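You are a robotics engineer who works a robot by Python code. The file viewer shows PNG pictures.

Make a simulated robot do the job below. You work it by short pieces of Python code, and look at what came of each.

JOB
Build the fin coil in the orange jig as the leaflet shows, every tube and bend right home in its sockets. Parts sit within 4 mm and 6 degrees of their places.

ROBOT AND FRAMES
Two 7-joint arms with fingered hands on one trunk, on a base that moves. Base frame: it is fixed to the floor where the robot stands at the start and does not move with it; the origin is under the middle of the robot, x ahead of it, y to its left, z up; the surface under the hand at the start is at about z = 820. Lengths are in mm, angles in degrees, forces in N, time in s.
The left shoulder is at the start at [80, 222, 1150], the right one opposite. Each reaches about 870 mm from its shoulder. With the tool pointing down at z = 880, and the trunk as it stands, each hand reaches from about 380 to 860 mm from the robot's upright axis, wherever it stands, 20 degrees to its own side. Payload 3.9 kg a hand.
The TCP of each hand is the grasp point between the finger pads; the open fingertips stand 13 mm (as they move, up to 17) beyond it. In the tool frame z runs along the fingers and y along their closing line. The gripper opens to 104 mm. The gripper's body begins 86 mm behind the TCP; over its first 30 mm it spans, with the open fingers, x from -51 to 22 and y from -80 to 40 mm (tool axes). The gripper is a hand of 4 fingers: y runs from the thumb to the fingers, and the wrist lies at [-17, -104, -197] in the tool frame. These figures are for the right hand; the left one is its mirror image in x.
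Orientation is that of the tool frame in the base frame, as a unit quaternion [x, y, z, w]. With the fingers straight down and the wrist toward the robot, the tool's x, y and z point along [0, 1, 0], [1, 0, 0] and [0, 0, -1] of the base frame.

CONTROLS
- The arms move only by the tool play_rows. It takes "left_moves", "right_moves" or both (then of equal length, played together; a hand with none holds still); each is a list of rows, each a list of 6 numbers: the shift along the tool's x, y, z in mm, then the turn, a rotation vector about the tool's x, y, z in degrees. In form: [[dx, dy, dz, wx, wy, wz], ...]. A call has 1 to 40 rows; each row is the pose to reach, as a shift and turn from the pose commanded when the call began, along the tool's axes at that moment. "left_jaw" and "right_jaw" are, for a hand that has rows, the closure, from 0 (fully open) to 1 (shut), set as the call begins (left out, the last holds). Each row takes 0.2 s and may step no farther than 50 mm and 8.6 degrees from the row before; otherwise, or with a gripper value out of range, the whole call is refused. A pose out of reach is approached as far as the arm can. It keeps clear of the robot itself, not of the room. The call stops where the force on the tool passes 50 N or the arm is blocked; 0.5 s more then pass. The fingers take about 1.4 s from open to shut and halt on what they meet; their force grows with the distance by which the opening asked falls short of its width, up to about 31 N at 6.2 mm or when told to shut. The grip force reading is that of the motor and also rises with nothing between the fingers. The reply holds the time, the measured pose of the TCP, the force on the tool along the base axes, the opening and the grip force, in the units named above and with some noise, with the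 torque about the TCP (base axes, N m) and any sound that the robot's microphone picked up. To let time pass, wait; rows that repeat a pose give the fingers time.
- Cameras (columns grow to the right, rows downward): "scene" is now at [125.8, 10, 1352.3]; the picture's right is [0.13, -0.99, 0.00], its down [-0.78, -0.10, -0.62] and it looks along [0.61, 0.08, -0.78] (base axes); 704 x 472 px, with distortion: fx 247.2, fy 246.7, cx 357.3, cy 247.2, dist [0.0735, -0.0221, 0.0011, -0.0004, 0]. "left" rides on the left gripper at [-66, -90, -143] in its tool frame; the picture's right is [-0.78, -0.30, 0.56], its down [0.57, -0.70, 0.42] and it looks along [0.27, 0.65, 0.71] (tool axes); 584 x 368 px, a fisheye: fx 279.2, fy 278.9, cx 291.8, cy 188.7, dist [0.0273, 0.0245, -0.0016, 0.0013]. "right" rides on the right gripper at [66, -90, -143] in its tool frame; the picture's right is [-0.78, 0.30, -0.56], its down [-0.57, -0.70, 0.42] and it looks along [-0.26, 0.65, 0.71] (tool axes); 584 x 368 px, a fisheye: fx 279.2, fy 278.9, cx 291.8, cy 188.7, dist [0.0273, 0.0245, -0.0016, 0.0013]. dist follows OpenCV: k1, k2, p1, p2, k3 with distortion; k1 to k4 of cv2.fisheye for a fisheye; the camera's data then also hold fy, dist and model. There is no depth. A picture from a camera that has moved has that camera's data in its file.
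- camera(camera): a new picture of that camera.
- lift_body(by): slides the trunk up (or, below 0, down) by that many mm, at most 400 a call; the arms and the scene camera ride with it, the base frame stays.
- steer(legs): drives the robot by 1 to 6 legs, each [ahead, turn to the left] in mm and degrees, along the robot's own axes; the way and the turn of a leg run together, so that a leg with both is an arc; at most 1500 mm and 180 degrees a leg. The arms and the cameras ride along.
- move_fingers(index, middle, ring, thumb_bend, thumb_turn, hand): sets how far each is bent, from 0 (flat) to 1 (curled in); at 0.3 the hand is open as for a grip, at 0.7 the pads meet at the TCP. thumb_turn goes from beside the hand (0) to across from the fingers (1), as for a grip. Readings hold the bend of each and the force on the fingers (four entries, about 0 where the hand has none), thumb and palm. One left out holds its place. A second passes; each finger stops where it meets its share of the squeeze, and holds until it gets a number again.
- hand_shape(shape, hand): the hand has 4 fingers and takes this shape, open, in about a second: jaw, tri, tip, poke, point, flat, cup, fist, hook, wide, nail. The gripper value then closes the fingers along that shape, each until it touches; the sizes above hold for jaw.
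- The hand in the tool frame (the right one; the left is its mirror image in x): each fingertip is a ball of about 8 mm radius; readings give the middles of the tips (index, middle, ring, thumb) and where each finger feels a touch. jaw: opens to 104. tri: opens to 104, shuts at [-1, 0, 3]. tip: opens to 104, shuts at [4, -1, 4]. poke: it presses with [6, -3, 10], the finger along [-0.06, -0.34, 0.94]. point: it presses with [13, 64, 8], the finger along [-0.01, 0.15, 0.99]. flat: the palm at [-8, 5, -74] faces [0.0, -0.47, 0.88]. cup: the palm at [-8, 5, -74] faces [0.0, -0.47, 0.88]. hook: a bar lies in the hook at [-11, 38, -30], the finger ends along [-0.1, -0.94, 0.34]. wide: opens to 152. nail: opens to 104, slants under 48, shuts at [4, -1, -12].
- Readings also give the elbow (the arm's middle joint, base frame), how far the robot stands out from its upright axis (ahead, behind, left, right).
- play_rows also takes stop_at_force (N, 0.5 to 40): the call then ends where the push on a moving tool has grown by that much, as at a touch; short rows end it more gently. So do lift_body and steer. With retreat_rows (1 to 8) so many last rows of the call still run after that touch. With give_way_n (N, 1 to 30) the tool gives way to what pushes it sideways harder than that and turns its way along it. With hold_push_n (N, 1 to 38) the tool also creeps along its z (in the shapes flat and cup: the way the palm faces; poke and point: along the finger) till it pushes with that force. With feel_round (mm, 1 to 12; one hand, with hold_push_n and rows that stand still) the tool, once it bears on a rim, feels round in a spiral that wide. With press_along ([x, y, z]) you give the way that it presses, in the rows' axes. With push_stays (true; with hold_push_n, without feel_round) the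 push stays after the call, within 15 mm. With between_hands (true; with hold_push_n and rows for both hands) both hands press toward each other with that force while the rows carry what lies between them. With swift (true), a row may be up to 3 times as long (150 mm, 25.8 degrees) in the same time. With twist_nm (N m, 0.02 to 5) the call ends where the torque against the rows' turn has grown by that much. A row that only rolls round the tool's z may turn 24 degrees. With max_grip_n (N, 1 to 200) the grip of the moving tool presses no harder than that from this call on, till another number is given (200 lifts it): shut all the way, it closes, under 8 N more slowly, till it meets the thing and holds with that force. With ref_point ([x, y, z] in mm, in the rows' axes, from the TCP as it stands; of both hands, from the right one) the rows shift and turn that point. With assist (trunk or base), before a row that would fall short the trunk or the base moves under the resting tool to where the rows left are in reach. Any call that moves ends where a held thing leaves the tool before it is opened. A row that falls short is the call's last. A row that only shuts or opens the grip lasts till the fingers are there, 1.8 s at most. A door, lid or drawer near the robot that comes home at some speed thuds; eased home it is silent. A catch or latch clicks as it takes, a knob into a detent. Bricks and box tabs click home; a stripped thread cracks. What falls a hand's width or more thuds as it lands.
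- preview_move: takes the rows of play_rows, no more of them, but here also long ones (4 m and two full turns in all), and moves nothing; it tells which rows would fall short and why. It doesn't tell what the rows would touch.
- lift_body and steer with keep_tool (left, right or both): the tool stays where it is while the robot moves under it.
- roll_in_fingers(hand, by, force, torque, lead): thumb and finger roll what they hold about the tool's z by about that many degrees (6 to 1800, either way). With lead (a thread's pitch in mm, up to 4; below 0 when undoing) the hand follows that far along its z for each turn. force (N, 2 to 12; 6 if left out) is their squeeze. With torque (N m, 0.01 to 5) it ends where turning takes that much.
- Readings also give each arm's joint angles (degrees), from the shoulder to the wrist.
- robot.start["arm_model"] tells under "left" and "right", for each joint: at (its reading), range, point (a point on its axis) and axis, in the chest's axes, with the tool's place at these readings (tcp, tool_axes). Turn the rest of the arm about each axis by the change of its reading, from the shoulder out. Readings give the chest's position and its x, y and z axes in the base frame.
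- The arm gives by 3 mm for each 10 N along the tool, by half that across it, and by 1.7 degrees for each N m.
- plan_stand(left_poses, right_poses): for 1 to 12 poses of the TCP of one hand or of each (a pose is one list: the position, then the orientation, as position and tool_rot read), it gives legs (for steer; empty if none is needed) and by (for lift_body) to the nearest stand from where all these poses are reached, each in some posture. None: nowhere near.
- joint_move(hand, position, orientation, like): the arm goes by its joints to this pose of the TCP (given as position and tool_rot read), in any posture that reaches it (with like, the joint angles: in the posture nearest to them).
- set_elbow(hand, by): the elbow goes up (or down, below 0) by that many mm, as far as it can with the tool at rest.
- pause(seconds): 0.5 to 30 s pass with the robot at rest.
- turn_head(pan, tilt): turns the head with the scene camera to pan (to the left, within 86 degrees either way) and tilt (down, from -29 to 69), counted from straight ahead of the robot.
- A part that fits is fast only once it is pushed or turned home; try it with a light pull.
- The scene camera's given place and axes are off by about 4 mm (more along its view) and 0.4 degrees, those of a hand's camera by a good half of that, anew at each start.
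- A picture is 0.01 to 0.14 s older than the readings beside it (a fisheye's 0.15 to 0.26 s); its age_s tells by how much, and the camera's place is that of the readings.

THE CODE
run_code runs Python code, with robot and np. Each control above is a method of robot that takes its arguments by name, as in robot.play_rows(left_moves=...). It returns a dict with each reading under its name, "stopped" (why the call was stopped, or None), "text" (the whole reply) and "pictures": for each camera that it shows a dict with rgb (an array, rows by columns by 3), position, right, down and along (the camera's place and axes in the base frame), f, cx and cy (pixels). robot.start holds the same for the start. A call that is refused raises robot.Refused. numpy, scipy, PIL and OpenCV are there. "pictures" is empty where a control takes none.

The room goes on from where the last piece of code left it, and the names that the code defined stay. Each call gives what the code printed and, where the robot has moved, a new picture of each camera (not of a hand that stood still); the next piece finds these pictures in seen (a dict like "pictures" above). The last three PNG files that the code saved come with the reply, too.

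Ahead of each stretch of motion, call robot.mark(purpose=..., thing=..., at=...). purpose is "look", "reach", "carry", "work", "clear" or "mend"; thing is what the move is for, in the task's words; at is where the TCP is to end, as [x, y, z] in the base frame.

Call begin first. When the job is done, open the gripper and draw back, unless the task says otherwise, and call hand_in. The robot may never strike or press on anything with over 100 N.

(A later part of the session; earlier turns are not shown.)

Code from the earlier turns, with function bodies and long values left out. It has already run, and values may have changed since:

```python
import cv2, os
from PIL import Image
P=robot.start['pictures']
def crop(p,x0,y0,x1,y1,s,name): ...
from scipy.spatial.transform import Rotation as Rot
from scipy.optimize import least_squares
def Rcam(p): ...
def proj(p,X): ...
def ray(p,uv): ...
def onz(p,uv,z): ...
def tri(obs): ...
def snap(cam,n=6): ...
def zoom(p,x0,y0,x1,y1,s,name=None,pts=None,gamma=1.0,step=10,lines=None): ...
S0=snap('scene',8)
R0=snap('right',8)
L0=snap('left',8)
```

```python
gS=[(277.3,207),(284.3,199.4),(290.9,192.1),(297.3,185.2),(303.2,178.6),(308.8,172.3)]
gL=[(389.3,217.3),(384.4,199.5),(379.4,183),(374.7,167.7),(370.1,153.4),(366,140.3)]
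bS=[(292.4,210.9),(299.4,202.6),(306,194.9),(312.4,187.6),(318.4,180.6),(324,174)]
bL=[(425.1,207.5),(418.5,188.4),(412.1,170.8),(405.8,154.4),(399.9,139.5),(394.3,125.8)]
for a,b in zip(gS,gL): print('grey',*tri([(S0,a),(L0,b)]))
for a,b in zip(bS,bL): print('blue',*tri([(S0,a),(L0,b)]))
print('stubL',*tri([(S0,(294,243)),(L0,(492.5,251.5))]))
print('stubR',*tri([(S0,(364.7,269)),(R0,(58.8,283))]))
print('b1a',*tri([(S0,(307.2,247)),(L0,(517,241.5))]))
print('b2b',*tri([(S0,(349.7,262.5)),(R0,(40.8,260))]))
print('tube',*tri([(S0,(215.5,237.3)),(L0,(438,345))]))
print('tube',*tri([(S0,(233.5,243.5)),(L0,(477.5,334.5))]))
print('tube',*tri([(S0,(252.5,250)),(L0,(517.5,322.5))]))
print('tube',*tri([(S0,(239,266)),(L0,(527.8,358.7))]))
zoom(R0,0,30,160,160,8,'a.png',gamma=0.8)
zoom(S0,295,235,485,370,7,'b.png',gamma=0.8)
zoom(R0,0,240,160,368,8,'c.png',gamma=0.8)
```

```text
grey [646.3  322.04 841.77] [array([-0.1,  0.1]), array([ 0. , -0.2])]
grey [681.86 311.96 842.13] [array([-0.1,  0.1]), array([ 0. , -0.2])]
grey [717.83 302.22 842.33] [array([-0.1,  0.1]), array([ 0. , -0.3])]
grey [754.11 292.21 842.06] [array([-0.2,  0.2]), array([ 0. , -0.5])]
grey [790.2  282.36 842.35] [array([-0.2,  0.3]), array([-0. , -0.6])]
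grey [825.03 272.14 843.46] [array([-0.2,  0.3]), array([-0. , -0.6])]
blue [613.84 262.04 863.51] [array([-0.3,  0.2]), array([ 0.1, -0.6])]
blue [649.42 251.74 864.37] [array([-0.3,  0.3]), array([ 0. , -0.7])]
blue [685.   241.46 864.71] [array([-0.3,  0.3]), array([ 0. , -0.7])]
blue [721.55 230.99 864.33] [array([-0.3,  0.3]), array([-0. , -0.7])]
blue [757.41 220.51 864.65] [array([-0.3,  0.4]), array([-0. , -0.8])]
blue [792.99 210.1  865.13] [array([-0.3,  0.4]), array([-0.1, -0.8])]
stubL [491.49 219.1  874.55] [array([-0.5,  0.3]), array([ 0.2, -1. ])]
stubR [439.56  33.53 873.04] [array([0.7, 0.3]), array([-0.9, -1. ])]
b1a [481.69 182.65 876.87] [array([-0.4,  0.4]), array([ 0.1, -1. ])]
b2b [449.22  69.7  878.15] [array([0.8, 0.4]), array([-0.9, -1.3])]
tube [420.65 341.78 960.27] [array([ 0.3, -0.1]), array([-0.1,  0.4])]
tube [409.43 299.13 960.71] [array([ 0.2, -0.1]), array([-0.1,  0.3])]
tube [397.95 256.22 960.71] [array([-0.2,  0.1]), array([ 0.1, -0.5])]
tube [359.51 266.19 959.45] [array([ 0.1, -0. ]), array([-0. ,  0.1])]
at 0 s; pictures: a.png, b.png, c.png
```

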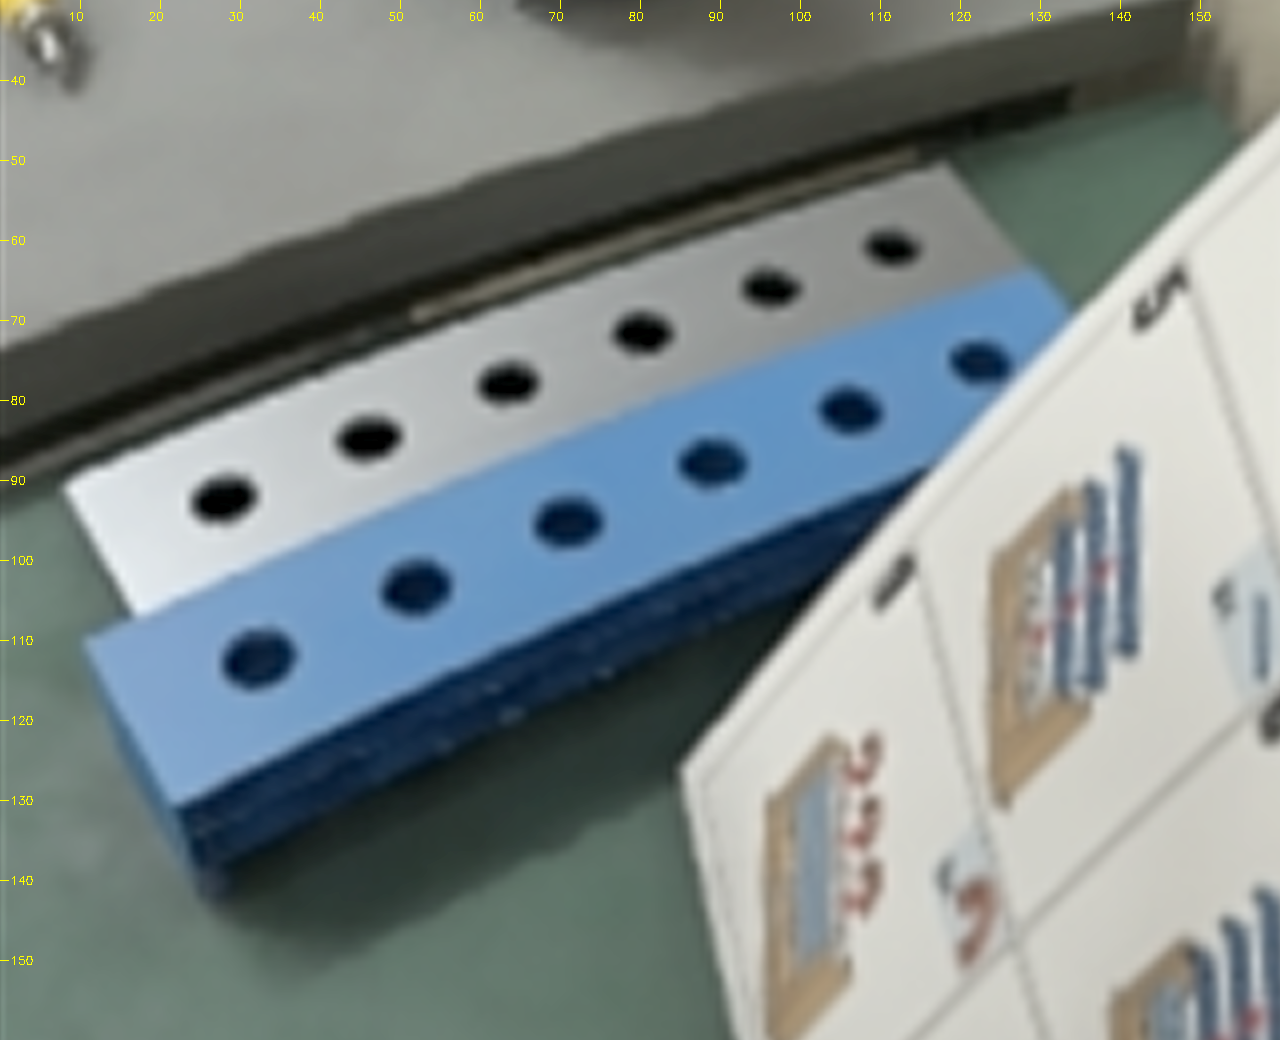

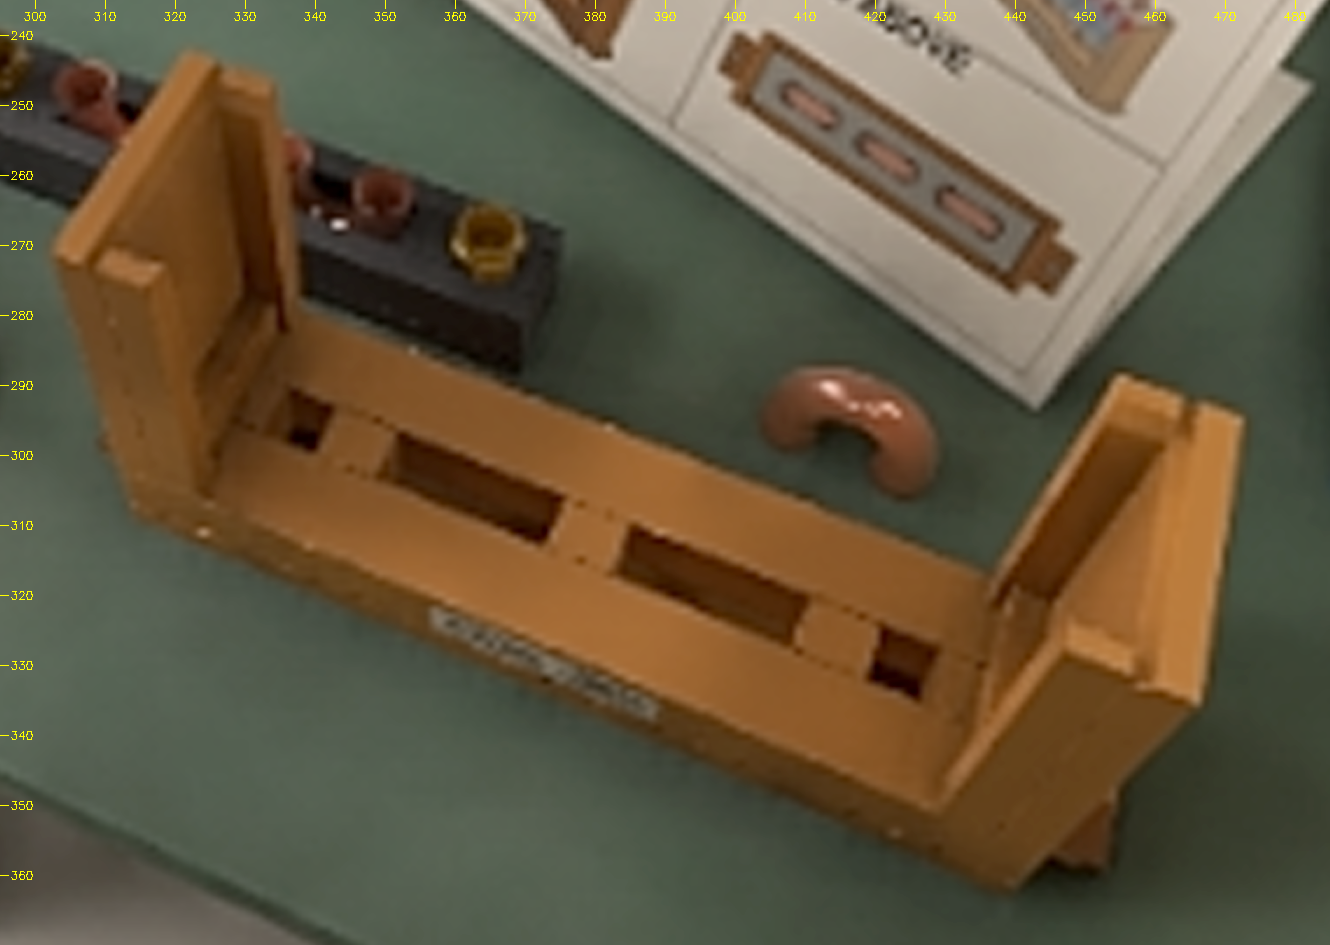

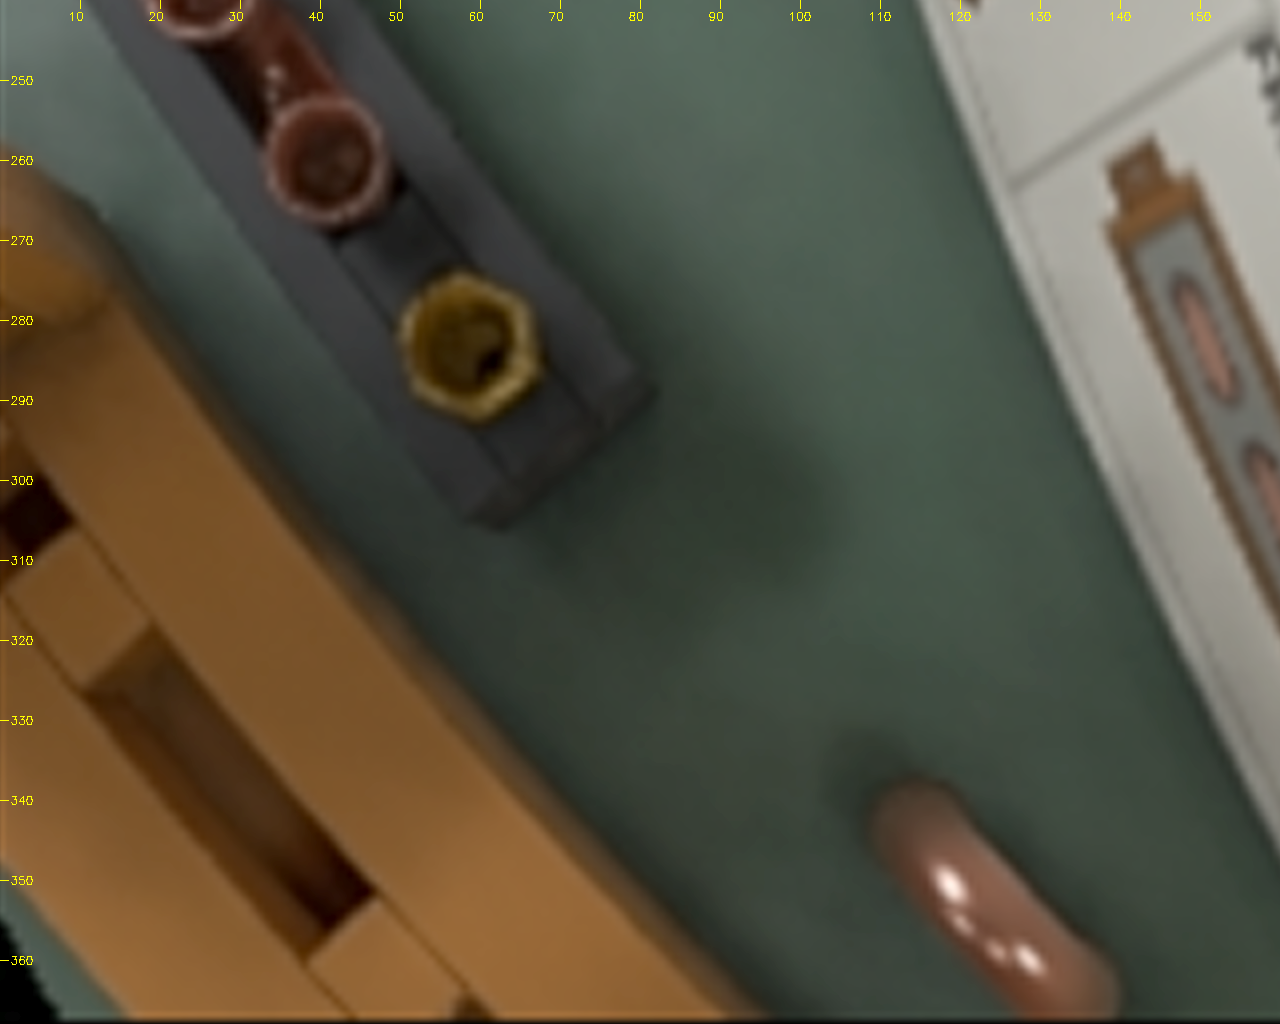

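```python
gR=[(28,92.2),(46.1,84.7),(63.6,77.9),(80.3,71.6),(96.4,66),(111.5,61)]
bR=[(32.4,112.2),(52,103.3),(71,95.3),(89.1,87.8),(106.3,81.3),(122.5,75.3)]
for a,b,c in zip(gS,gL,gR): print('grey',*tri([(S0,a),(L0,b),(R0,c)]))
for a,b,c in zip(bS,bL,bR): print('blue',*tri([(S0,a),(L0,b),(R0,c)]))
print('leaf BL',*tri([(S0,(323.7,207.5)),(L0,(442.7,167.3)),(R0,(85,126))]))
print('leaf BR',*tri([(S0,(443,293.5)),(R0,(168,361))]))
print('leaf TL',*tri([(S0,(358,99)),(R0,(204,7))]))
print('leaf TR',*tri([(S0,(532.5,168)),(R0,(359,301))]))
print('blue corner NL',*tri([(S0,(279.3,215.3)),(L0,(415.8,229.5)),(R0,(10.5,109.8))]))
print('blue corner NR',*tri([(S0,(294.3,220.7)),(L0,(445.5,218)),(R0,(22,130.7))]))
print('blue corner NRb',*tri([(S0,(297,229.3)),(L0,(446.8,225)),(R0,(27,142.5))]))
print('blue corner FL',*tri([(S0,(322,167)),(L0,(379.5,120)),(R0,(128.7,63.3))]))
print('grey corner NL',*tri([(S0,(264.3,210.7)),(L0,(380.3,237.5)),(R0,(7.8,91))]))
print('grey corner FL',*tri([(S0,(307,166)),(L0,(352.8,134.8)),(R0,(118,50))]))
print('pocket L far-left',*tri([(S0,(351.8,296.7)),(R0,(19.2,318))]))
print('pocket L near-left',*tri([(S0,(349,303.8)),(R0,(10,326.5))]))
print('pocket L far-right',*tri([(S0,(375.6,306)),(R0,(47.3,351.7))]))
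print('pocket L near-right',*tri([(S0,(373.5,313.2)),(R0,(38,360.3))]))
print('bend near tubes',*tri([(S0,(253,247)),(L0,(441.5,299))]))
rs=[robot.camera(camera='scene') for i in range(10)]
print(rs[0].keys())
for k in ['left_position','right_position','left_tool_rot','chest position','robot x, y, heading','left_contact_force','left_joint angles']:
    if k in rs[0]: print(k,np.mean([r[k] for r in rs],0),np.std([r[k] for r in rs],0))
print(np.array([r['pictures']['scene']['position'] for r in rs]))
print(rs[0]['text'])
```

```text
grey [648.95 322.27 836.32] [array([0.6, 0.8]), array([ 0. , -0.2]), array([-0.4, -1.5])]
grey [685.08 312.15 836.46] [array([0.6, 0.8]), array([-0. , -0.2]), array([-0.4, -1.5])]
grey [721.62 302.34 836.29] [array([0.6, 0.9]), array([-0. , -0.3]), array([-0.4, -1.5])]
grey [757.86 292.22 836.51] [array([0.4, 0.9]), array([ 0. , -0.4]), array([-0.3, -1.4])]
grey [794.45 282.28 836.54] [array([0.5, 1. ]), array([ 0. , -0.4]), array([-0.2, -1.5])]
grey [829.8  271.96 837.41] [array([0.4, 1. ]), array([-0. , -0.4]), array([-0.2, -1.5])]
blue [615.61 261.53 858.93] [array([0.4, 1. ]), array([ 0.2, -0.6]), array([-0.4, -1.8])]
blue [651.71 251.15 859.45] [array([0.4, 1.1]), array([ 0.1, -0.6]), array([-0.4, -1.8])]
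blue [687.97 240.79 859.38] [array([0.5, 1.1]), array([ 0. , -0.6]), array([-0.4, -1.7])]
blue [724.36 230.32 859.64] [array([0.4, 1. ]), array([ 0.1, -0.6]), array([-0.3, -1.5])]
blue [760.37 219.76 860.  ] [array([0.3, 1.1]), array([ 0.1, -0.6]), array([-0.2, -1.6])]
blue [796.   209.32 860.73] [array([0.3, 1. ]), array([ 0.1, -0.5]), array([-0.1, -1.5])]
leaf BL [672.79 187.27 829.96] [array([0.2, 0.8]), array([ 0.2, -0.6]), array([-0.2, -1.3])]
leaf BR [ 424.74 -150.35  832.  ] [array([0.2, 0. ]), array([-0.2, -0.2])]
leaf TL [ 790.75   96.42 1089.11] [array([0.6, 1.6]), array([ 0.3, -2.5])]
leaf TR [ 541.8  -236.63 1092.39] [array([-0.8,  0.4]), array([1.1, 0.2])]
blue corner NL [593.33 293.88 858.46] [array([-0.1,  1.1]), array([ 0.5, -1. ]), array([-0.1, -1.6])]
blue corner NR [579.45 245.04 858.87] [array([0.5, 0.8]), array([ 0.2, -0.2]), array([-0.4, -1.8])]
blue corner NRb [581.32 245.45 821.76] [array([0.5, 0.8]), array([ 0.1, -0.5]), array([-0.6, -1.4])]
blue corner FL [830.35 223.99 862.86] [array([0.1, 0.9]), array([ 0.2, -0.4]), array([ 0.1, -1.3])]
grey corner NL [625.27 353.76 837.17] [array([0.4, 1.3]), array([ 0.4, -0.5]), array([-0.2, -2.3])]
grey corner FL [865.68 287.8  838.08] [array([0.3, 0.7]), array([-0.1, -0.3]), array([-0.2, -0.9])]
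pocket L far-left [371.75  53.79 862.02] [array([0.7, 0.3]), array([-0.8, -1. ])]
pocket L near-left [355.51  57.85 860.34] [array([0.5, 0.2]), array([-0.6, -0.7])]
pocket L far-right [357.08   0.75 862.61] [array([0.6, 0.3]), array([-0.8, -0.8])]
pocket L near-right [340.99   4.56 862.27] [array([0.3, 0.1]), array([-0.3, -0.3])]
bend near tubes [474.7  317.84 865.08] [array([ 0.3, -0.2]), array([-0.2,  0.6])]
dict_keys(['stopped', 'text', 'taken', 'pictures'])
[[ 125.8   10.  1352.3]
 [ 125.8   10.  1352.3]
 [ 125.8   10.  1352.3]
 [ 125.8   10.  1352.3]
 [ 125.8   10.  1352.3]
 [ 125.8   10.  1352.3]
 [ 125.8   10.  1352.3]
 [ 125.8   10.  1352.3]
 [ 125.8   10.  1352.3]
 [ 125.8   10.  1352.3]]
taken
at 0 s; pictures: none, as the robot has not moved
```

```python
PIC={'S0':('scene',S0),'L0':('left',L0),'R0':('right',R0)}
OBS=[]  # (point,pic,uv,sigma)
def ob(name,sig=0.3,**kw):
    for k,uv in kw.items(): OBS.append((name,k,np.array(uv,float),sig))
for i in range(6):
    ob(f'g{i}',0.2,S0=gS[i],L0=gL[i],R0=gR[i]); ob(f'b{i}',0.2,S0=bS[i],L0=bL[i],R0=bR[i])
ob('leafBL',0.5,S0=(323.7,207.5),L0=(442.7,167.3),R0=(85,126))
ob('leafBR',0.6,S0=(443,293.5),R0=(168,361))
ob('bNL',0.5,S0=(279.3,215.3),L0=(415.8,229.5),R0=(10.5,109.8))
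ob('bNR',0.5,S0=(294.3,220.7),L0=(445.5,218),R0=(22,130.7))
ob('bNRb',0.6,S0=(297,229.3),L0=(446.8,225),R0=(27,142.5))
ob('bFL',0.5,S0=(322,167),L0=(379.5,120),R0=(128.7,63.3))
ob('gNL',0.5,S0=(264.3,210.7),L0=(380.3,237.5),R0=(7.8,91))
ob('gFL',0.5,S0=(307,166),L0=(352.8,134.8),R0=(118,50))
ob('p1FL',0.4,S0=(351.8,296.7),R0=(19.2,318))
ob('p1NL',0.4,S0=(349,303.8),R0=(10,326.5))
ob('p1FR',0.4,S0=(375.6,306),R0=(47.3,351.7))
ob('p1NR',0.4,S0=(373.5,313.2),R0=(38,360.3))
ob('stubL',0.4,S0=(294,243),L0=(492.5,251.5))
ob('stubR',0.4,S0=(364.7,269),R0=(58.8,283))
ob('b1a',0.4,S0=(307.2,247),L0=(517,241.5))
ob('b1b',0.4,L0=(541,231.7),R0=(-1.5,193))
OBS=[o for o in OBS if o[0]!='b1b']
ob('b2a',0.4,L0=(563.8,222.5),R0=(25,237))
ob('b1b',0.4,L0=(541,231.7),R0=(11.2,214.8))
ob('b2b',0.4,S0=(349.7,262.5),R0=(40.8,260))
ob('t00',0.4,S0=(215.5,237.3),L0=(438,345))
ob('t01',0.4,S0=(233.5,243.5),L0=(477.5,334.5))
ob('t02',0.4,S0=(252.5,250),L0=(517.5,322.5))
ob('t12',0.4,S0=(239,266),L0=(527.8,358.7))
CAL={'scene':np.zeros(6),'left':np.zeros(6),'right':np.zeros(6)}
def cor(p,cam,c=None,extra=None):
    c=CAL[cam] if c is None else c
    if extra is not None: c=c+extra
    R=Rcam(p); q=dict(p)
    q['position']=np.array(p['position'])+c[:3]@R
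    R2=Rot.from_rotvec(np.radians(c[3:])).as_matrix().T@R
    q['right'],q['down'],q['along']=R2
    return q
def C(k): return cor(PIC[k][1],PIC[k][0],extra=PEX.get(k))
PEX={}
CONS=[]
def bundle(verbose=True,picsig=(0.3,0.05)):
    global PTS
    names=sorted({o[0] for o in OBS}); cams=['scene','left','right']
    pics=sorted({o[1] for o in OBS})
    X0=[]
    for n in names:
        oo=[(C(o[1]),o[2]) for o in OBS if o[0]==n]
        X0.append(tri(oo)[0] if len(oo)>1 else onz(oo[0][0],oo[0][1],860)[0])
    x0=np.r_[np.concatenate([CAL[c] for c in cams]),np.zeros(6*len(pics)),np.ravel(X0)]
    pr={'scene':np.array([2.5,2.5,4,.3,.3,.3]),'left':np.array([1.5,1.5,2.2,.18,.18,.18]),'right':np.array([1.5,1.5,2.2,.18,.18,.18])}
    ps=np.r_[[picsig[0]]*3,[picsig[1]]*3]
    grp={k:([names.index(o[0]) for o in OBS if o[1]==k],np.array([o[2] for o in OBS if o[1]==k]),np.array([o[3] for o in OBS if o[1]==k])) for k in pics}
    def f(x,ret=False):
        cal={c:x[6*i:6*i+6] for i,c in enumerate(cams)}
        ex=x[18:18+6*len(pics)].reshape(-1,6); X=x[18+6*len(pics):].reshape(-1,3)
        r=[];d={}
        for j,k in enumerate(pics):
            idx,uv,sg=grp[k]
            e=proj(cor(PIC[k][1],PIC[k][0],cal[PIC[k][0]],ex[j]),X[idx])-uv
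            d[k]=(idx,e); r.append((e/sg[:,None]).ravel()); r.append(ex[j]/ps)
        for c in cams: r.append(cal[c]/pr[c])
        Pn=dict(zip(names,X))
        for g in CONS: r.append(np.ravel(g(Pn)))
        if ret: return cal,ex,Pn,d
        return np.concatenate(r)
    s=least_squares(f,x0,loss='soft_l1',f_scale=2)
    cal,ex,PTS,d=f(s.x,True)
    for c in cams: CAL[c]=cal[c].copy()
    for j,k in enumerate(pics): PEX[k]=ex[j].copy()
    if verbose:
        print('cost',s.cost,'n',len(s.fun)); 
        for c in cams: print(c,CAL[c])
        for k in pics:
            idx,e=d[k]; print(k,'rms',np.sqrt((e**2).mean()).round(2),'ex',PEX[k],[(names[i],ee.round(1)) for i,ee in zip(idx,e) if np.abs(ee).max()>0.8])
def flat(ns,sig=0.3):
    return lambda P:(np.array([P[n][2] for n in ns])-np.mean([P[n][2] for n in ns]))/sig
CONS+= [flat([f'g{i}' for i in range(6)]+['gNL','gFL']),flat([f'b{i}' for i in range(6)]+['bNL','bNR','bFL']),flat(['p1FL','p1NL','p1FR','p1NR']),flat(['stubL','stubR']),flat(['b1a','b1b','b2a','b2b']),flat(['t00','t01','t02','t12']),flat(['leafBL','leafBR'],1)]
bundle()
for n,x in PTS.items(): print(n,x)
```

```text
cost 15.999732943880668 n 243
scene [-0.03  3.17  2.86 -0.16  0.08  0.1 ]
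left [-0.02 -0.41 -0.61 -0.16  0.02 -0.08]
right [ 0.13 -0.72 -0.41 -0.09  0.01  0.04]
L0 rms 0.13 ex [-0.   -0.02 -0.01 -0.01  0.   -0.01] []
R0 rms 0.16 ex [ 0.01 -0.03 -0.01 -0.01  0.    0.  ] []
S0 rms 0.2 ex [-0.    0.04  0.02 -0.    0.    0.  ] [('bNL', array([-0.8,  0.1]))]
b0 [616.01 261.75 854.84]
b1 [652.53 251.4  854.89]
b1a [481.05 181.3  870.75]
b1b [470.49 144.42 870.77]
b2 [689.04 240.92 854.83]
b2a [459.83 108.15 870.69]
b2b [449.13  70.64 870.76]
b3 [725.86 230.51 854.88]
b4 [762.31 219.97 854.89]
b5 [798.73 209.6  854.99]
bFL [835.31 225.   854.96]
bNL [593.25 294.59 854.86]
bNR [579.7  245.05 854.91]
bNRb [581.41 245.47 817.85]
g0 [649.95 322.96 831.52]
g1 [686.43 312.8  831.51]
g2 [723.12 302.87 831.43]
g3 [759.7  292.84 831.43]
g4 [796.56 282.82 831.39]
g5 [832.77 272.65 831.47]
gFL [869.76 288.9  831.48]
gNL [626.12 355.15 831.46]
leafBL [673.83 187.32 825.14]
leafBR [ 423.98 -151.88  824.84]
p1FL [370.51  54.44 856.34]
p1FR [355.54   0.96 856.36]
p1NL [354.19  58.43 856.3 ]
p1NR [339.36   5.25 856.36]
stubL [491.21 218.11 867.13]
stubR [439.11  33.82 867.08]
t00 [419.88 341.57 955.14]
t01 [408.47 298.43 955.2 ]
t02 [396.55 255.15 955.23]
t12 [357.85 264.94 955.18]
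at 0 s; pictures: none, as the robot has not moved
```

```python
TH=np.radians(-15.6)
U=np.array([np.cos(TH),np.sin(TH),0]);V=np.array([-np.sin(TH),np.cos(TH),0]);Z=np.array([0,0,1.])
def W(u,v,z): return u*U+v*V+z*Z
def T(X): X=np.array(X,float); return np.stack([X@U,X@V,X@Z],-1)
def ortho(p,z,u0,u1,v0,v1,s=4,name=None,gamma=0.8,step=10,pts=None,lines=None):
    # picture: up = +u, left = +v
    us=np.arange(u1,u0,-1/s); vs=np.arange(v1,v0,-1/s)
    vv,uu=np.meshgrid(vs,us)
    X=uu.reshape(-1,1)*U+vv.reshape(-1,1)*V+z*Z
    m=proj(p,X).reshape(len(us),len(vs),2).astype(np.float32)
    c=cv2.remap(p['rgb'],m[...,0],m[...,1],cv2.INTER_CUBIC)
    c=np.ascontiguousarray((255*(c/255.)**gamma).astype(np.uint8))
    for v in range((int(v0)//step+1)*step,int(v1),step):
        x=int(round((v1-v)*s)); cv2.line(c,(x,0),(x,8),(255,255,0),1); cv2.putText(c,str(v),(x-12,20),0,0.36,(255,255,0),1)
    for u in range((int(u0)//step+1)*step,int(u1),step):
        y=int(round((u1-u)*s)); cv2.line(c,(0,y),(8,y),(255,255,0),1); cv2.putText(c,str(u),(10,y+4),0,0.36,(255,255,0),1)
    if pts is not None:
        for u,v in np.atleast_2d(pts)[:,:2]: cv2.drawMarker(c,(int(round((v1-v)*s)),int(round((u1-u)*s))),(0,255,255),cv2.MARKER_CROSS,9,1)
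    if lines is not None:
        for L in lines:
            L=np.array(L,float); q=(np.stack([(v1-L[:,1])*s,(u1-L[:,0])*s],1)*16).round().astype(np.int32)
            cv2.polylines(c,[q],False,(0,255,255),1,cv2.LINE_AA,4)
    if name: Image.fromarray(c).save(name)
    return c
for n,x in PTS.items(): print(n,T(x))
ortho(C('L0'),831.5,200,820,240,640,2,'a.png',step=20)
ortho(C('S0'),856.3,230,560,-220,300,2.6,'b.png',step=20)
ortho(C('S0'),820,150,900,-400,650,1.3,'c.png',step=50)
```

```text
b0 [522.92 417.76 854.84]
b1 [560.89 417.61 854.89]
b1a [414.58 303.98 870.75]
b1b [414.32 265.63 870.77]
b2 [598.87 417.34 854.83]
b2a [413.81 227.82 870.69]
b2b [413.59 188.82 870.76]
b3 [637.13 417.21 854.88]
b4 [675.08 416.87 854.89]
b5 [712.94 416.67 854.99]
bFL [744.03 441.35 854.96]
bNL [492.17 443.27 854.86]
bNR [492.44 391.92 854.91]
bNRb [493.98 392.78 817.85]
g0 [539.16 485.85 831.52]
g1 [577.03 485.87 831.51]
g2 [615.03 486.18 831.43]
g3 [652.97 486.36 831.43]
g4 [691.17 486.61 831.39]
g5 [728.77 486.56 831.47]
gFL [760.03 512.15 831.48]
gNL [507.55 510.44 831.46]
leafBL [598.63 361.63 825.14]
leafBR [449.21 -32.26 824.84]
p1FL [342.22 152.07 856.34]
p1FR [342.19  96.54 856.36]
p1NL [325.43 151.53 856.3 ]
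p1NR [325.45  96.32 856.36]
stubL [414.46 342.17 867.13]
stubR [413.84 150.66 867.08]
t00 [312.56 441.91 955.14]
t01 [313.17 397.28 955.2 ]
t02 [313.33 352.39 955.23]
t12 [273.42 351.42 955.18]
at 0 s; pictures: a.png, b.png, c.png
```

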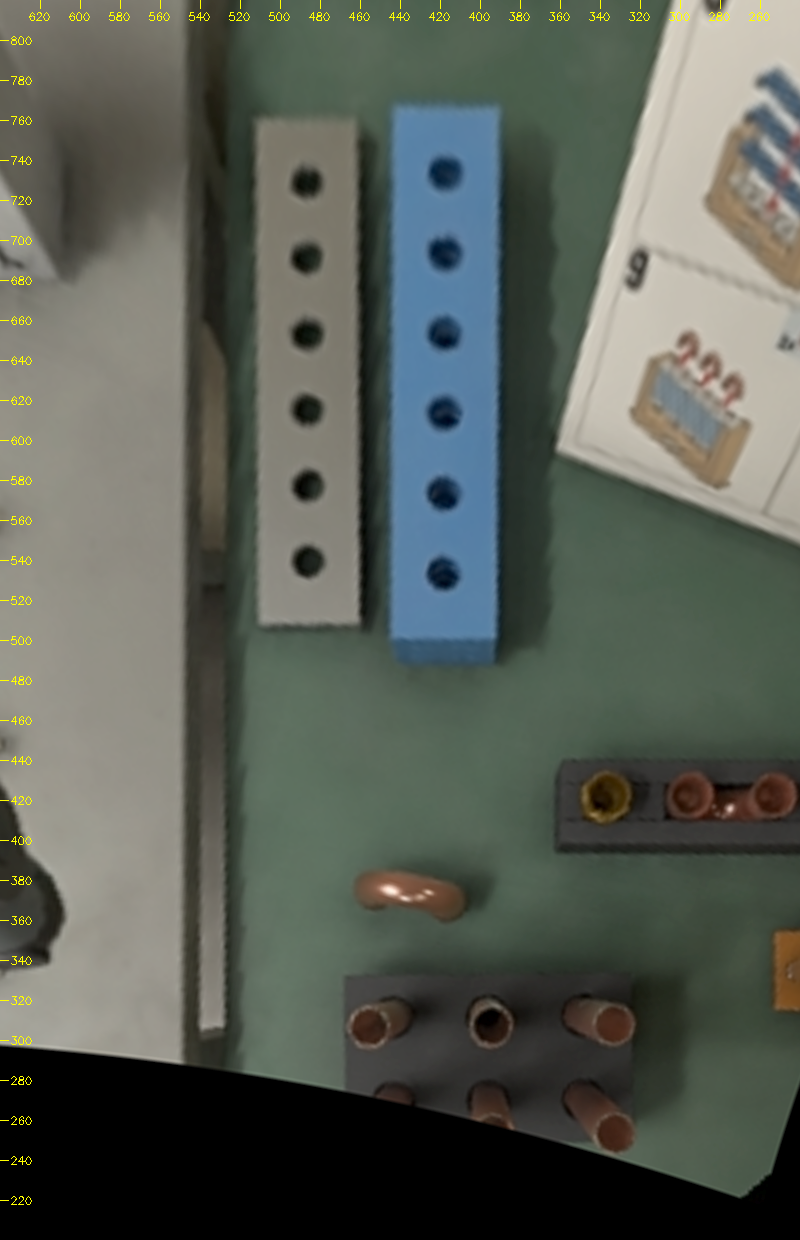

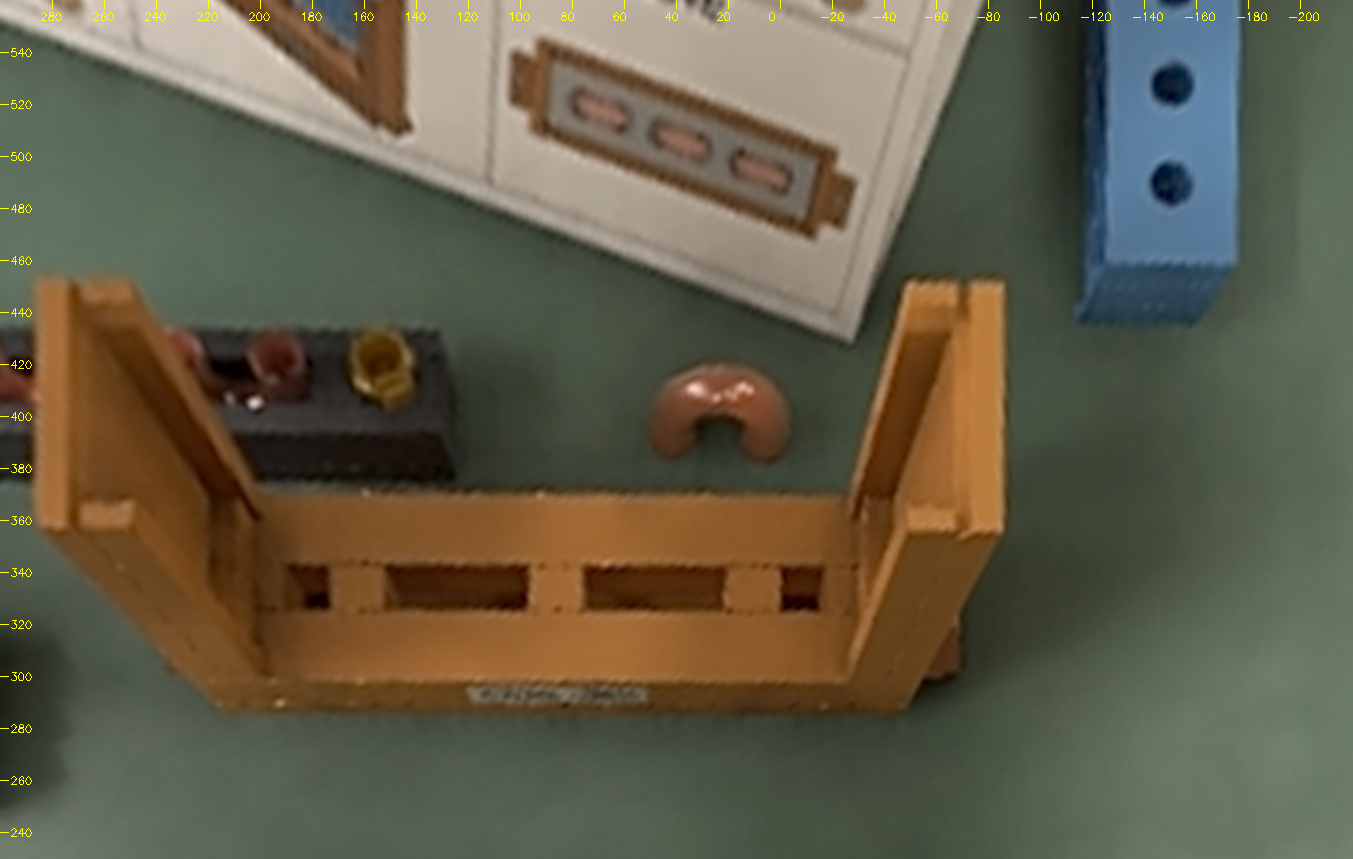

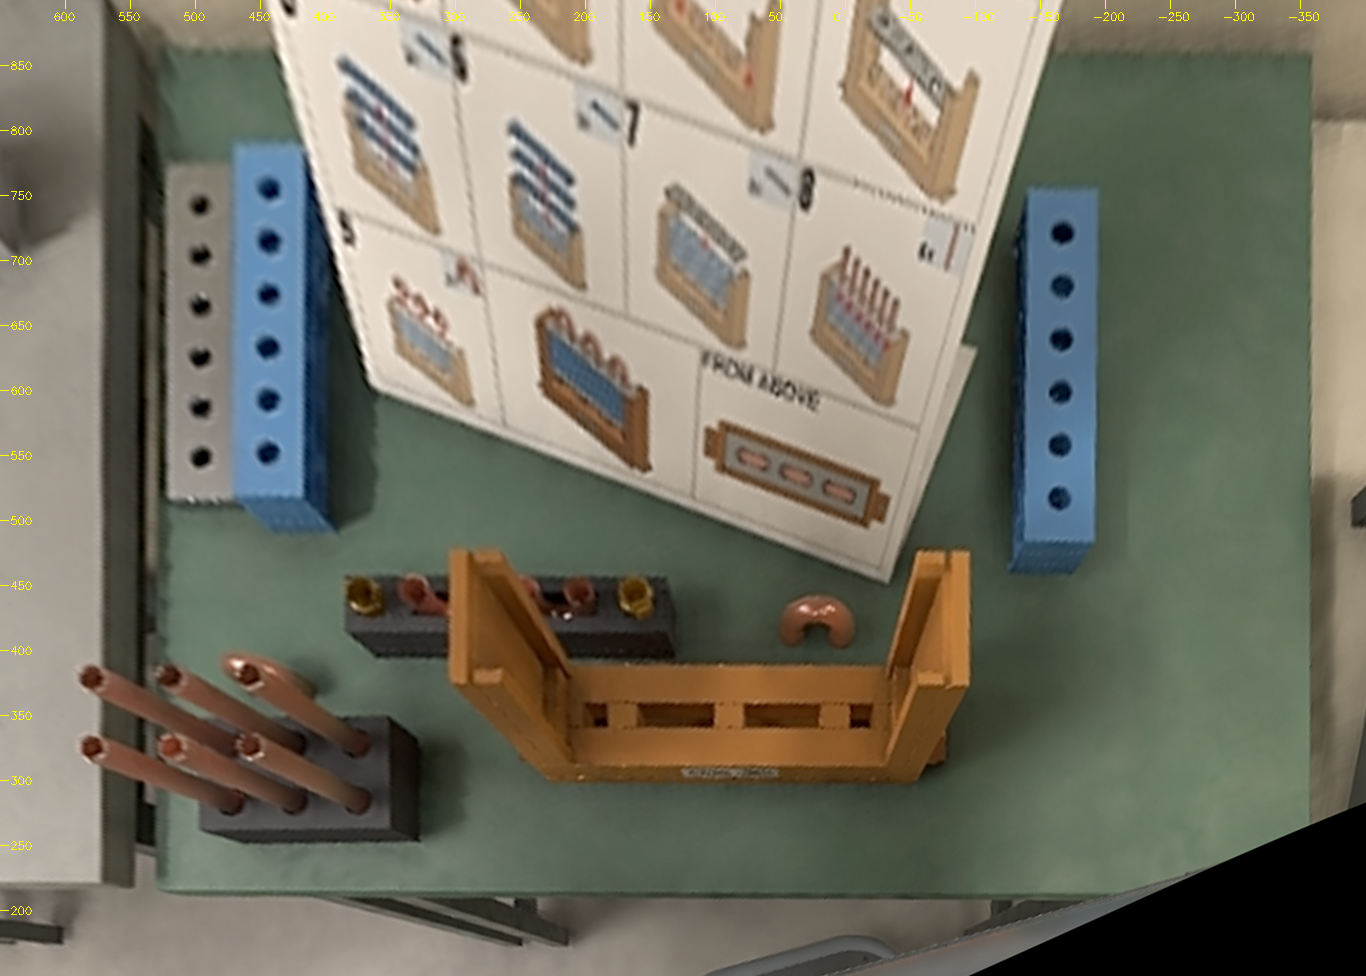

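```python
st=robot.start
def pose_of(r,h): return np.array(r[h+'_position'],float),Rot.from_quat(r[h+'_tool_rot']).as_matrix()
def tips_of(r,h):
    p,R=pose_of(r,h); return p+np.array(r[h+'_fingertips'])@R.T
tr=tips_of(st,'right'); tl=tips_of(st,'left')
zoom(S0,440,0,620,180,6,'a.png',gamma=0.55,pts=proj(C('S0'),tr))
zoom(S0,0,0,240,160,5,'b.png',gamma=0.55,pts=proj(C('S0'),tl))
zoom(R0,220,100,584,368,3.6,'c.png',gamma=0.55,pts=proj(C('R0'),tr),step=20)
```

```text
at 0 s; pictures: a.png, b.png, c.png
```

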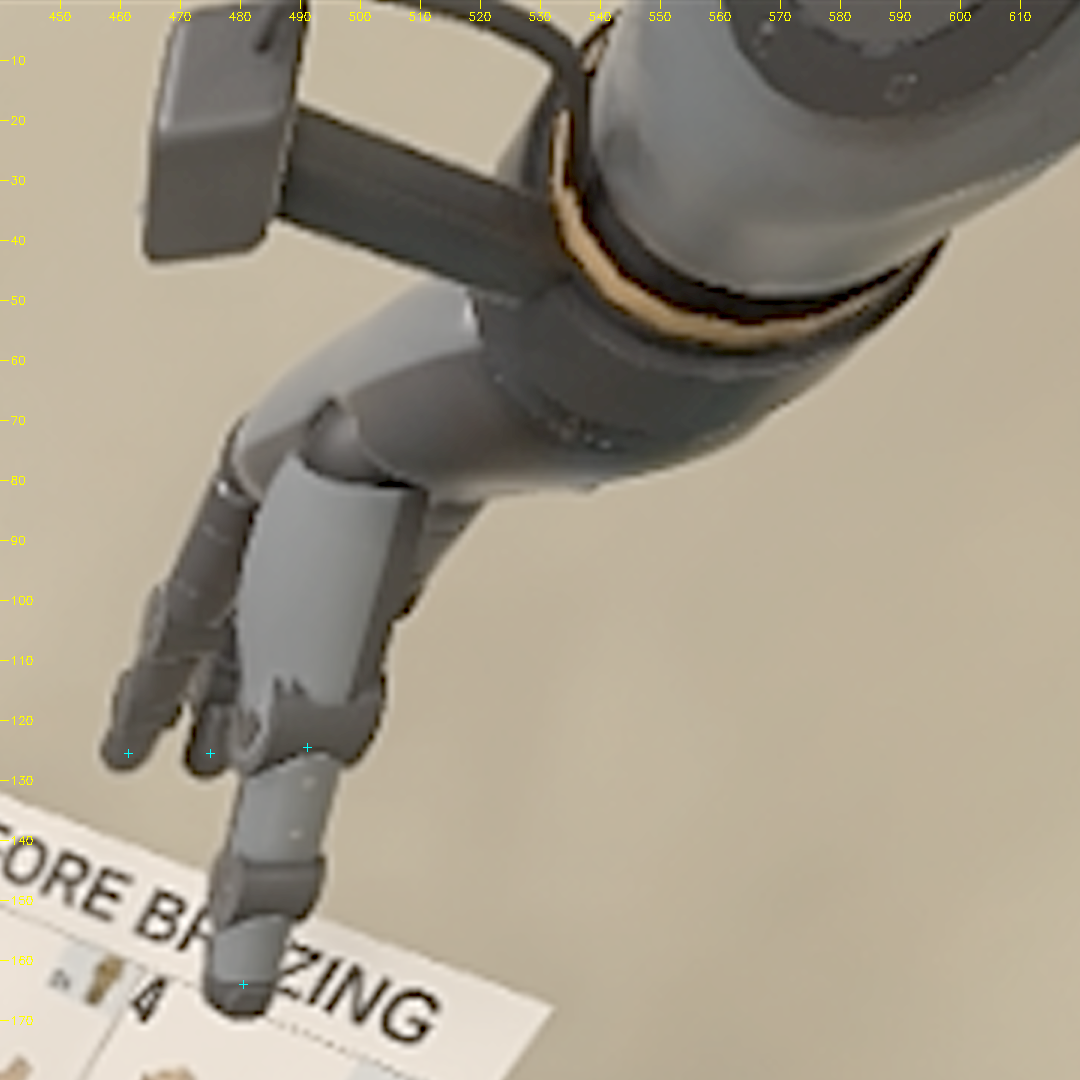

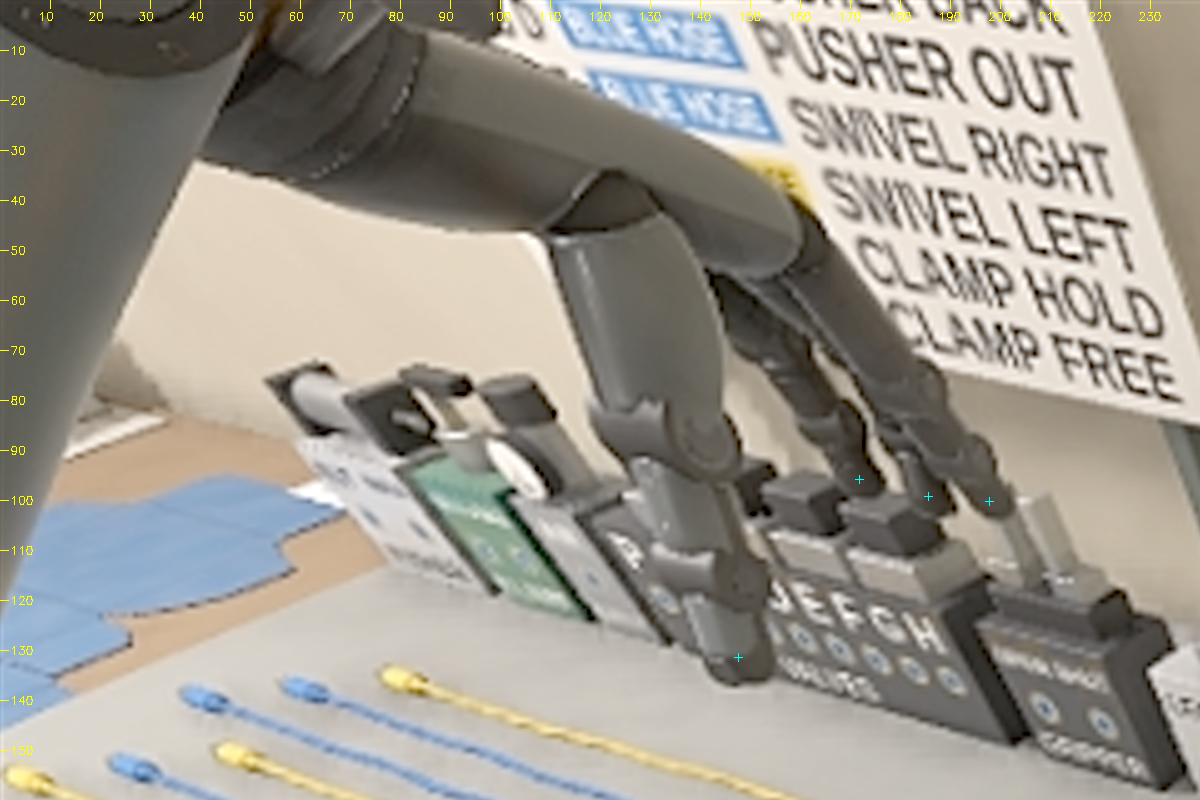

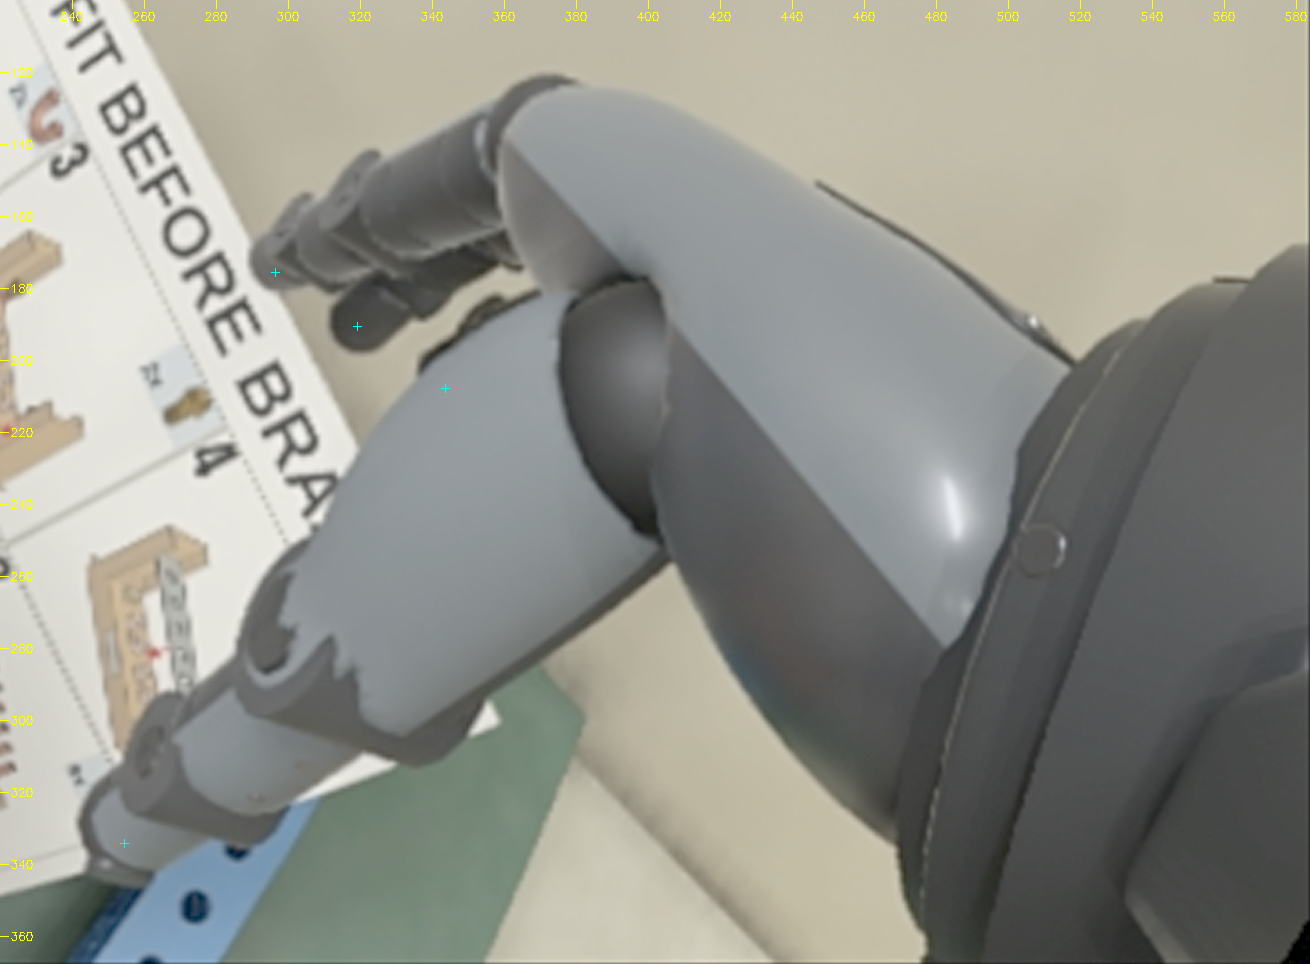

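```python
AM=robot.start['arm_model']
def fk(h,q,full=False):
    m=AM[h]; R=np.eye(3); t=np.zeros(3); pts=[]; axs=[]
    for i in range(7):
        a=np.array(m['axis'][i]); a=a/np.linalg.norm(a); p=np.array(m['point'][i])
        pts.append(R@p+t); axs.append(R@a)
        Ri=Rot.from_rotvec(a*np.radians(q[i]-m['at'][i])).as_matrix()
        t=R@(p-Ri@p)+t; R=R@Ri
    P=R@np.array(m['tcp'])+t; Rt=R@np.array(m['tool_axes']).T
    return (P,Rt,np.array(pts),np.array(axs)) if full else (P,Rt)
def Rdown(psi_deg):  # tool y heading, base frame
    a=np.radians(psi_deg); y=np.array([np.cos(a),np.sin(a),0]); z=np.array([0,0,-1.]); return np.stack([np.cross(y,z),y,z],1)
def ik(h,P,R,q0,iters=60):
    q=np.array(q0,float); rg=np.array(AM[h]['range']); mid=rg.mean(1); half=(rg[:,1]-rg[:,0])/2
    for it in range(iters):
        p,r,pts,axs=fk(h,q,True)
        e=np.r_[P-p,200*Rot.from_matrix(R@r.T).as_rotvec()]
        J=np.vstack([np.cross(axs,p-pts).T,200*axs.T])*np.pi/180
        Ji=J.T@np.linalg.inv(J@J.T+0.05*np.eye(6))
        s=(q-mid)/half; g=-(np.sign(s)*np.abs(s)**7)*8 if it<iters-8 else np.zeros(7)
        dq=Ji@e+(np.eye(7)-Ji@J)@g
        dq*=min(1,12/(np.abs(dq).max()+1e-9))
        q=np.clip(q+dq,rg[:,0],rg[:,1])
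    p,r=fk(h,q)
    return q,np.linalg.norm(P-p)+200*np.linalg.norm(Rot.from_matrix(R@r.T).as_rotvec()),np.min(np.minimum(q-rg[:,0],rg[:,1]-q))
jobs={'right':[(414,151,865,0),(414,228,865,0),(334,181,865,0),(334,181,1030,0),(334,-9,1000,0),(585,-150,830,90),(585,-150,1020,90),(334,86,1020,0),(400,22,860,0),(430,-80,860,0)],
'left':[(414,342,865,0),(414,266,865,0),(334,-9,865,0),(334,-9,1110,0),(334,181,1110,0),(634,486,830,-90),(634,486,1020,-90),(334,86,1020,0),(273,352,945,0),(273,442,1110,0),(375,435,860,0)]}
def evalstand(u0,v0,hd,zc,show=False):
    a=np.radians(hd); Rb=np.array([[np.cos(a),-np.sin(a),0],[np.sin(a),np.cos(a),0],[0,0,1]])
    out=[]
    for h in jobs:
        for (u,v,z,ps) in jobs[h]:
            P=Rb.T@(np.array([u,v,z])-[u0,v0,zc]); R=Rb.T@Rdown(ps)
            q,e,m=ik(h,P,R,AM[h]['at'])
            out.append(int(m) if e<2 else -int(e))
            if show: print(h,(u,v,z,ps),q.round(0),round(e,1),round(m))
    return out
for s in [(0,0,15.6,1146),(-100,-28,15.6,1146),(-100,100,0,1146),(-100,100,0,1220),(-60,100,0,1220),(-100,-10,0,1200),(-80,-22,15.6,1220)]:
    print(s,evalstand(*s))
evalstand(-100,100,0,1200,True)
```

```text
(0, 0, 15.6, 1146) [31, 33, 30, 28, -48, -352, -283, 13, 9, 0, 9, 5, 8, 3, -118, -85, -76, -127, -212, 3, 12]
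(-100, -28, 15.6, 1146) [37, 39, 33, 28, 11, -441, -354, 27, 26, 20, 29, 25, 19, 15, 5, -181, -171, 4, 1, 18, 32]
(-100, 100, 0, 1146) [37, 42, 35, 31, 10, -514, -461, 20, 25, 28, 12, 12, 19, 22, -16, -83, -73, 3, -210, -30, 10]
(-100, 100, 0, 1220) [31, 37, 33, 33, 9, -555, -479, 18, 21, 25, 20, 20, 20, 18, -56, -99, -71, 5, -115, -99, 18]
(-60, 100, 0, 1220) [30, 37, 33, 27, 1, -529, -468, 12, 18, 21, 13, 14, 15, 13, -130, -63, -35, -9, -213, -169, 12]
(-100, -10, 0, 1200) [35, 19, 28, 33, 20, -499, -432, 33, 30, 26, 23, 19, 17, 2, -83, -139, -119, -54, -60, 6, 25]
(-80, -22, 15.6, 1220) [36, 37, 36, 30, 6, -478, -353, 23, 24, 18, 32, 28, 26, 9, -19, -177, -150, 2, 1, 10, 34]
right (414, 151, 865, 0) [  86.   33.  -92.   97. -131.   69.  -85.] 0.0 33
right (414, 228, 865, 0) [  92.   18.  -95.   83. -125.   68.  -84.] 0.0 39
right (334, 181, 865, 0) [  93.   26.  -97.  105. -129.   75.  -70.] 0.0 35
right (334, 181, 1030, 0) [ 105.   38.  -83.  111. -110.   82.  -82.] 0.0 33
right (334, -9, 1000, 0) [  66.   76.  -58.  135. -121.   81. -103.] 0.0 9
right (585, -150, 830, 90) [  62.   29.  -44.    3.  -64.   77. -172.] 530.5 0
right (585, -150, 1020, 90) [  79.   33.  -38.    2.  -78.   92. -172.] 474.0 0
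right (334, 86, 1020, 0) [  92.   57.  -77.  125. -116.   83.  -89.] 0.0 19
right (400, 22, 860, 0) [  67.   58.  -79.  115. -140.   68.  -97.] 0.0 24
right (430, -80, 860, 0) [  50.   72.  -63.  113. -136.   58. -116.] 0.0 28
left (414, 342, 865, 0) [  5.  55. -29. 126.  22. -69.  51.] 0.0 18
left (414, 266, 865, 0) [ 17.  52. -43. 125.  17. -75.  62.] 0.0 19
left (334, -9, 865, 0) [ 56.  21. -84. 112.  19. -96. 101.] 0.0 19
left (334, -9, 1110, 0) [112.  39. -82. 125.  76. -87. 112.] 0.0 19
left (334, 181, 1110, 0) [ 73.  72. -53. 144.  67. -95.  91.] 50.1 0
left (634, 486, 830, -90) [  68.   34.  -37.   12.   91.  -82. -107.] 94.6 10
left (634, 486, 1020, -90) [ 75.  45. -34.  29.  92. -97. -91.] 71.4 18
left (334, 86, 1020, 0) [ 82.  50. -79. 140.  50. -93. 107.] 0.0 4
left (273, 352, 945, 0) [-24.  34.  -7. 144.  14. -89.  29.] 141.9 0
left (273, 442, 1110, 0) [-35.  70.  57. 144.  80. -84.  38.] 83.5 0
left (375, 435, 860, 0) [-14.  53.  -8. 128.  29. -64.  33.] 0.0 16
at 0 s; pictures: none, as the robot has not moved
```

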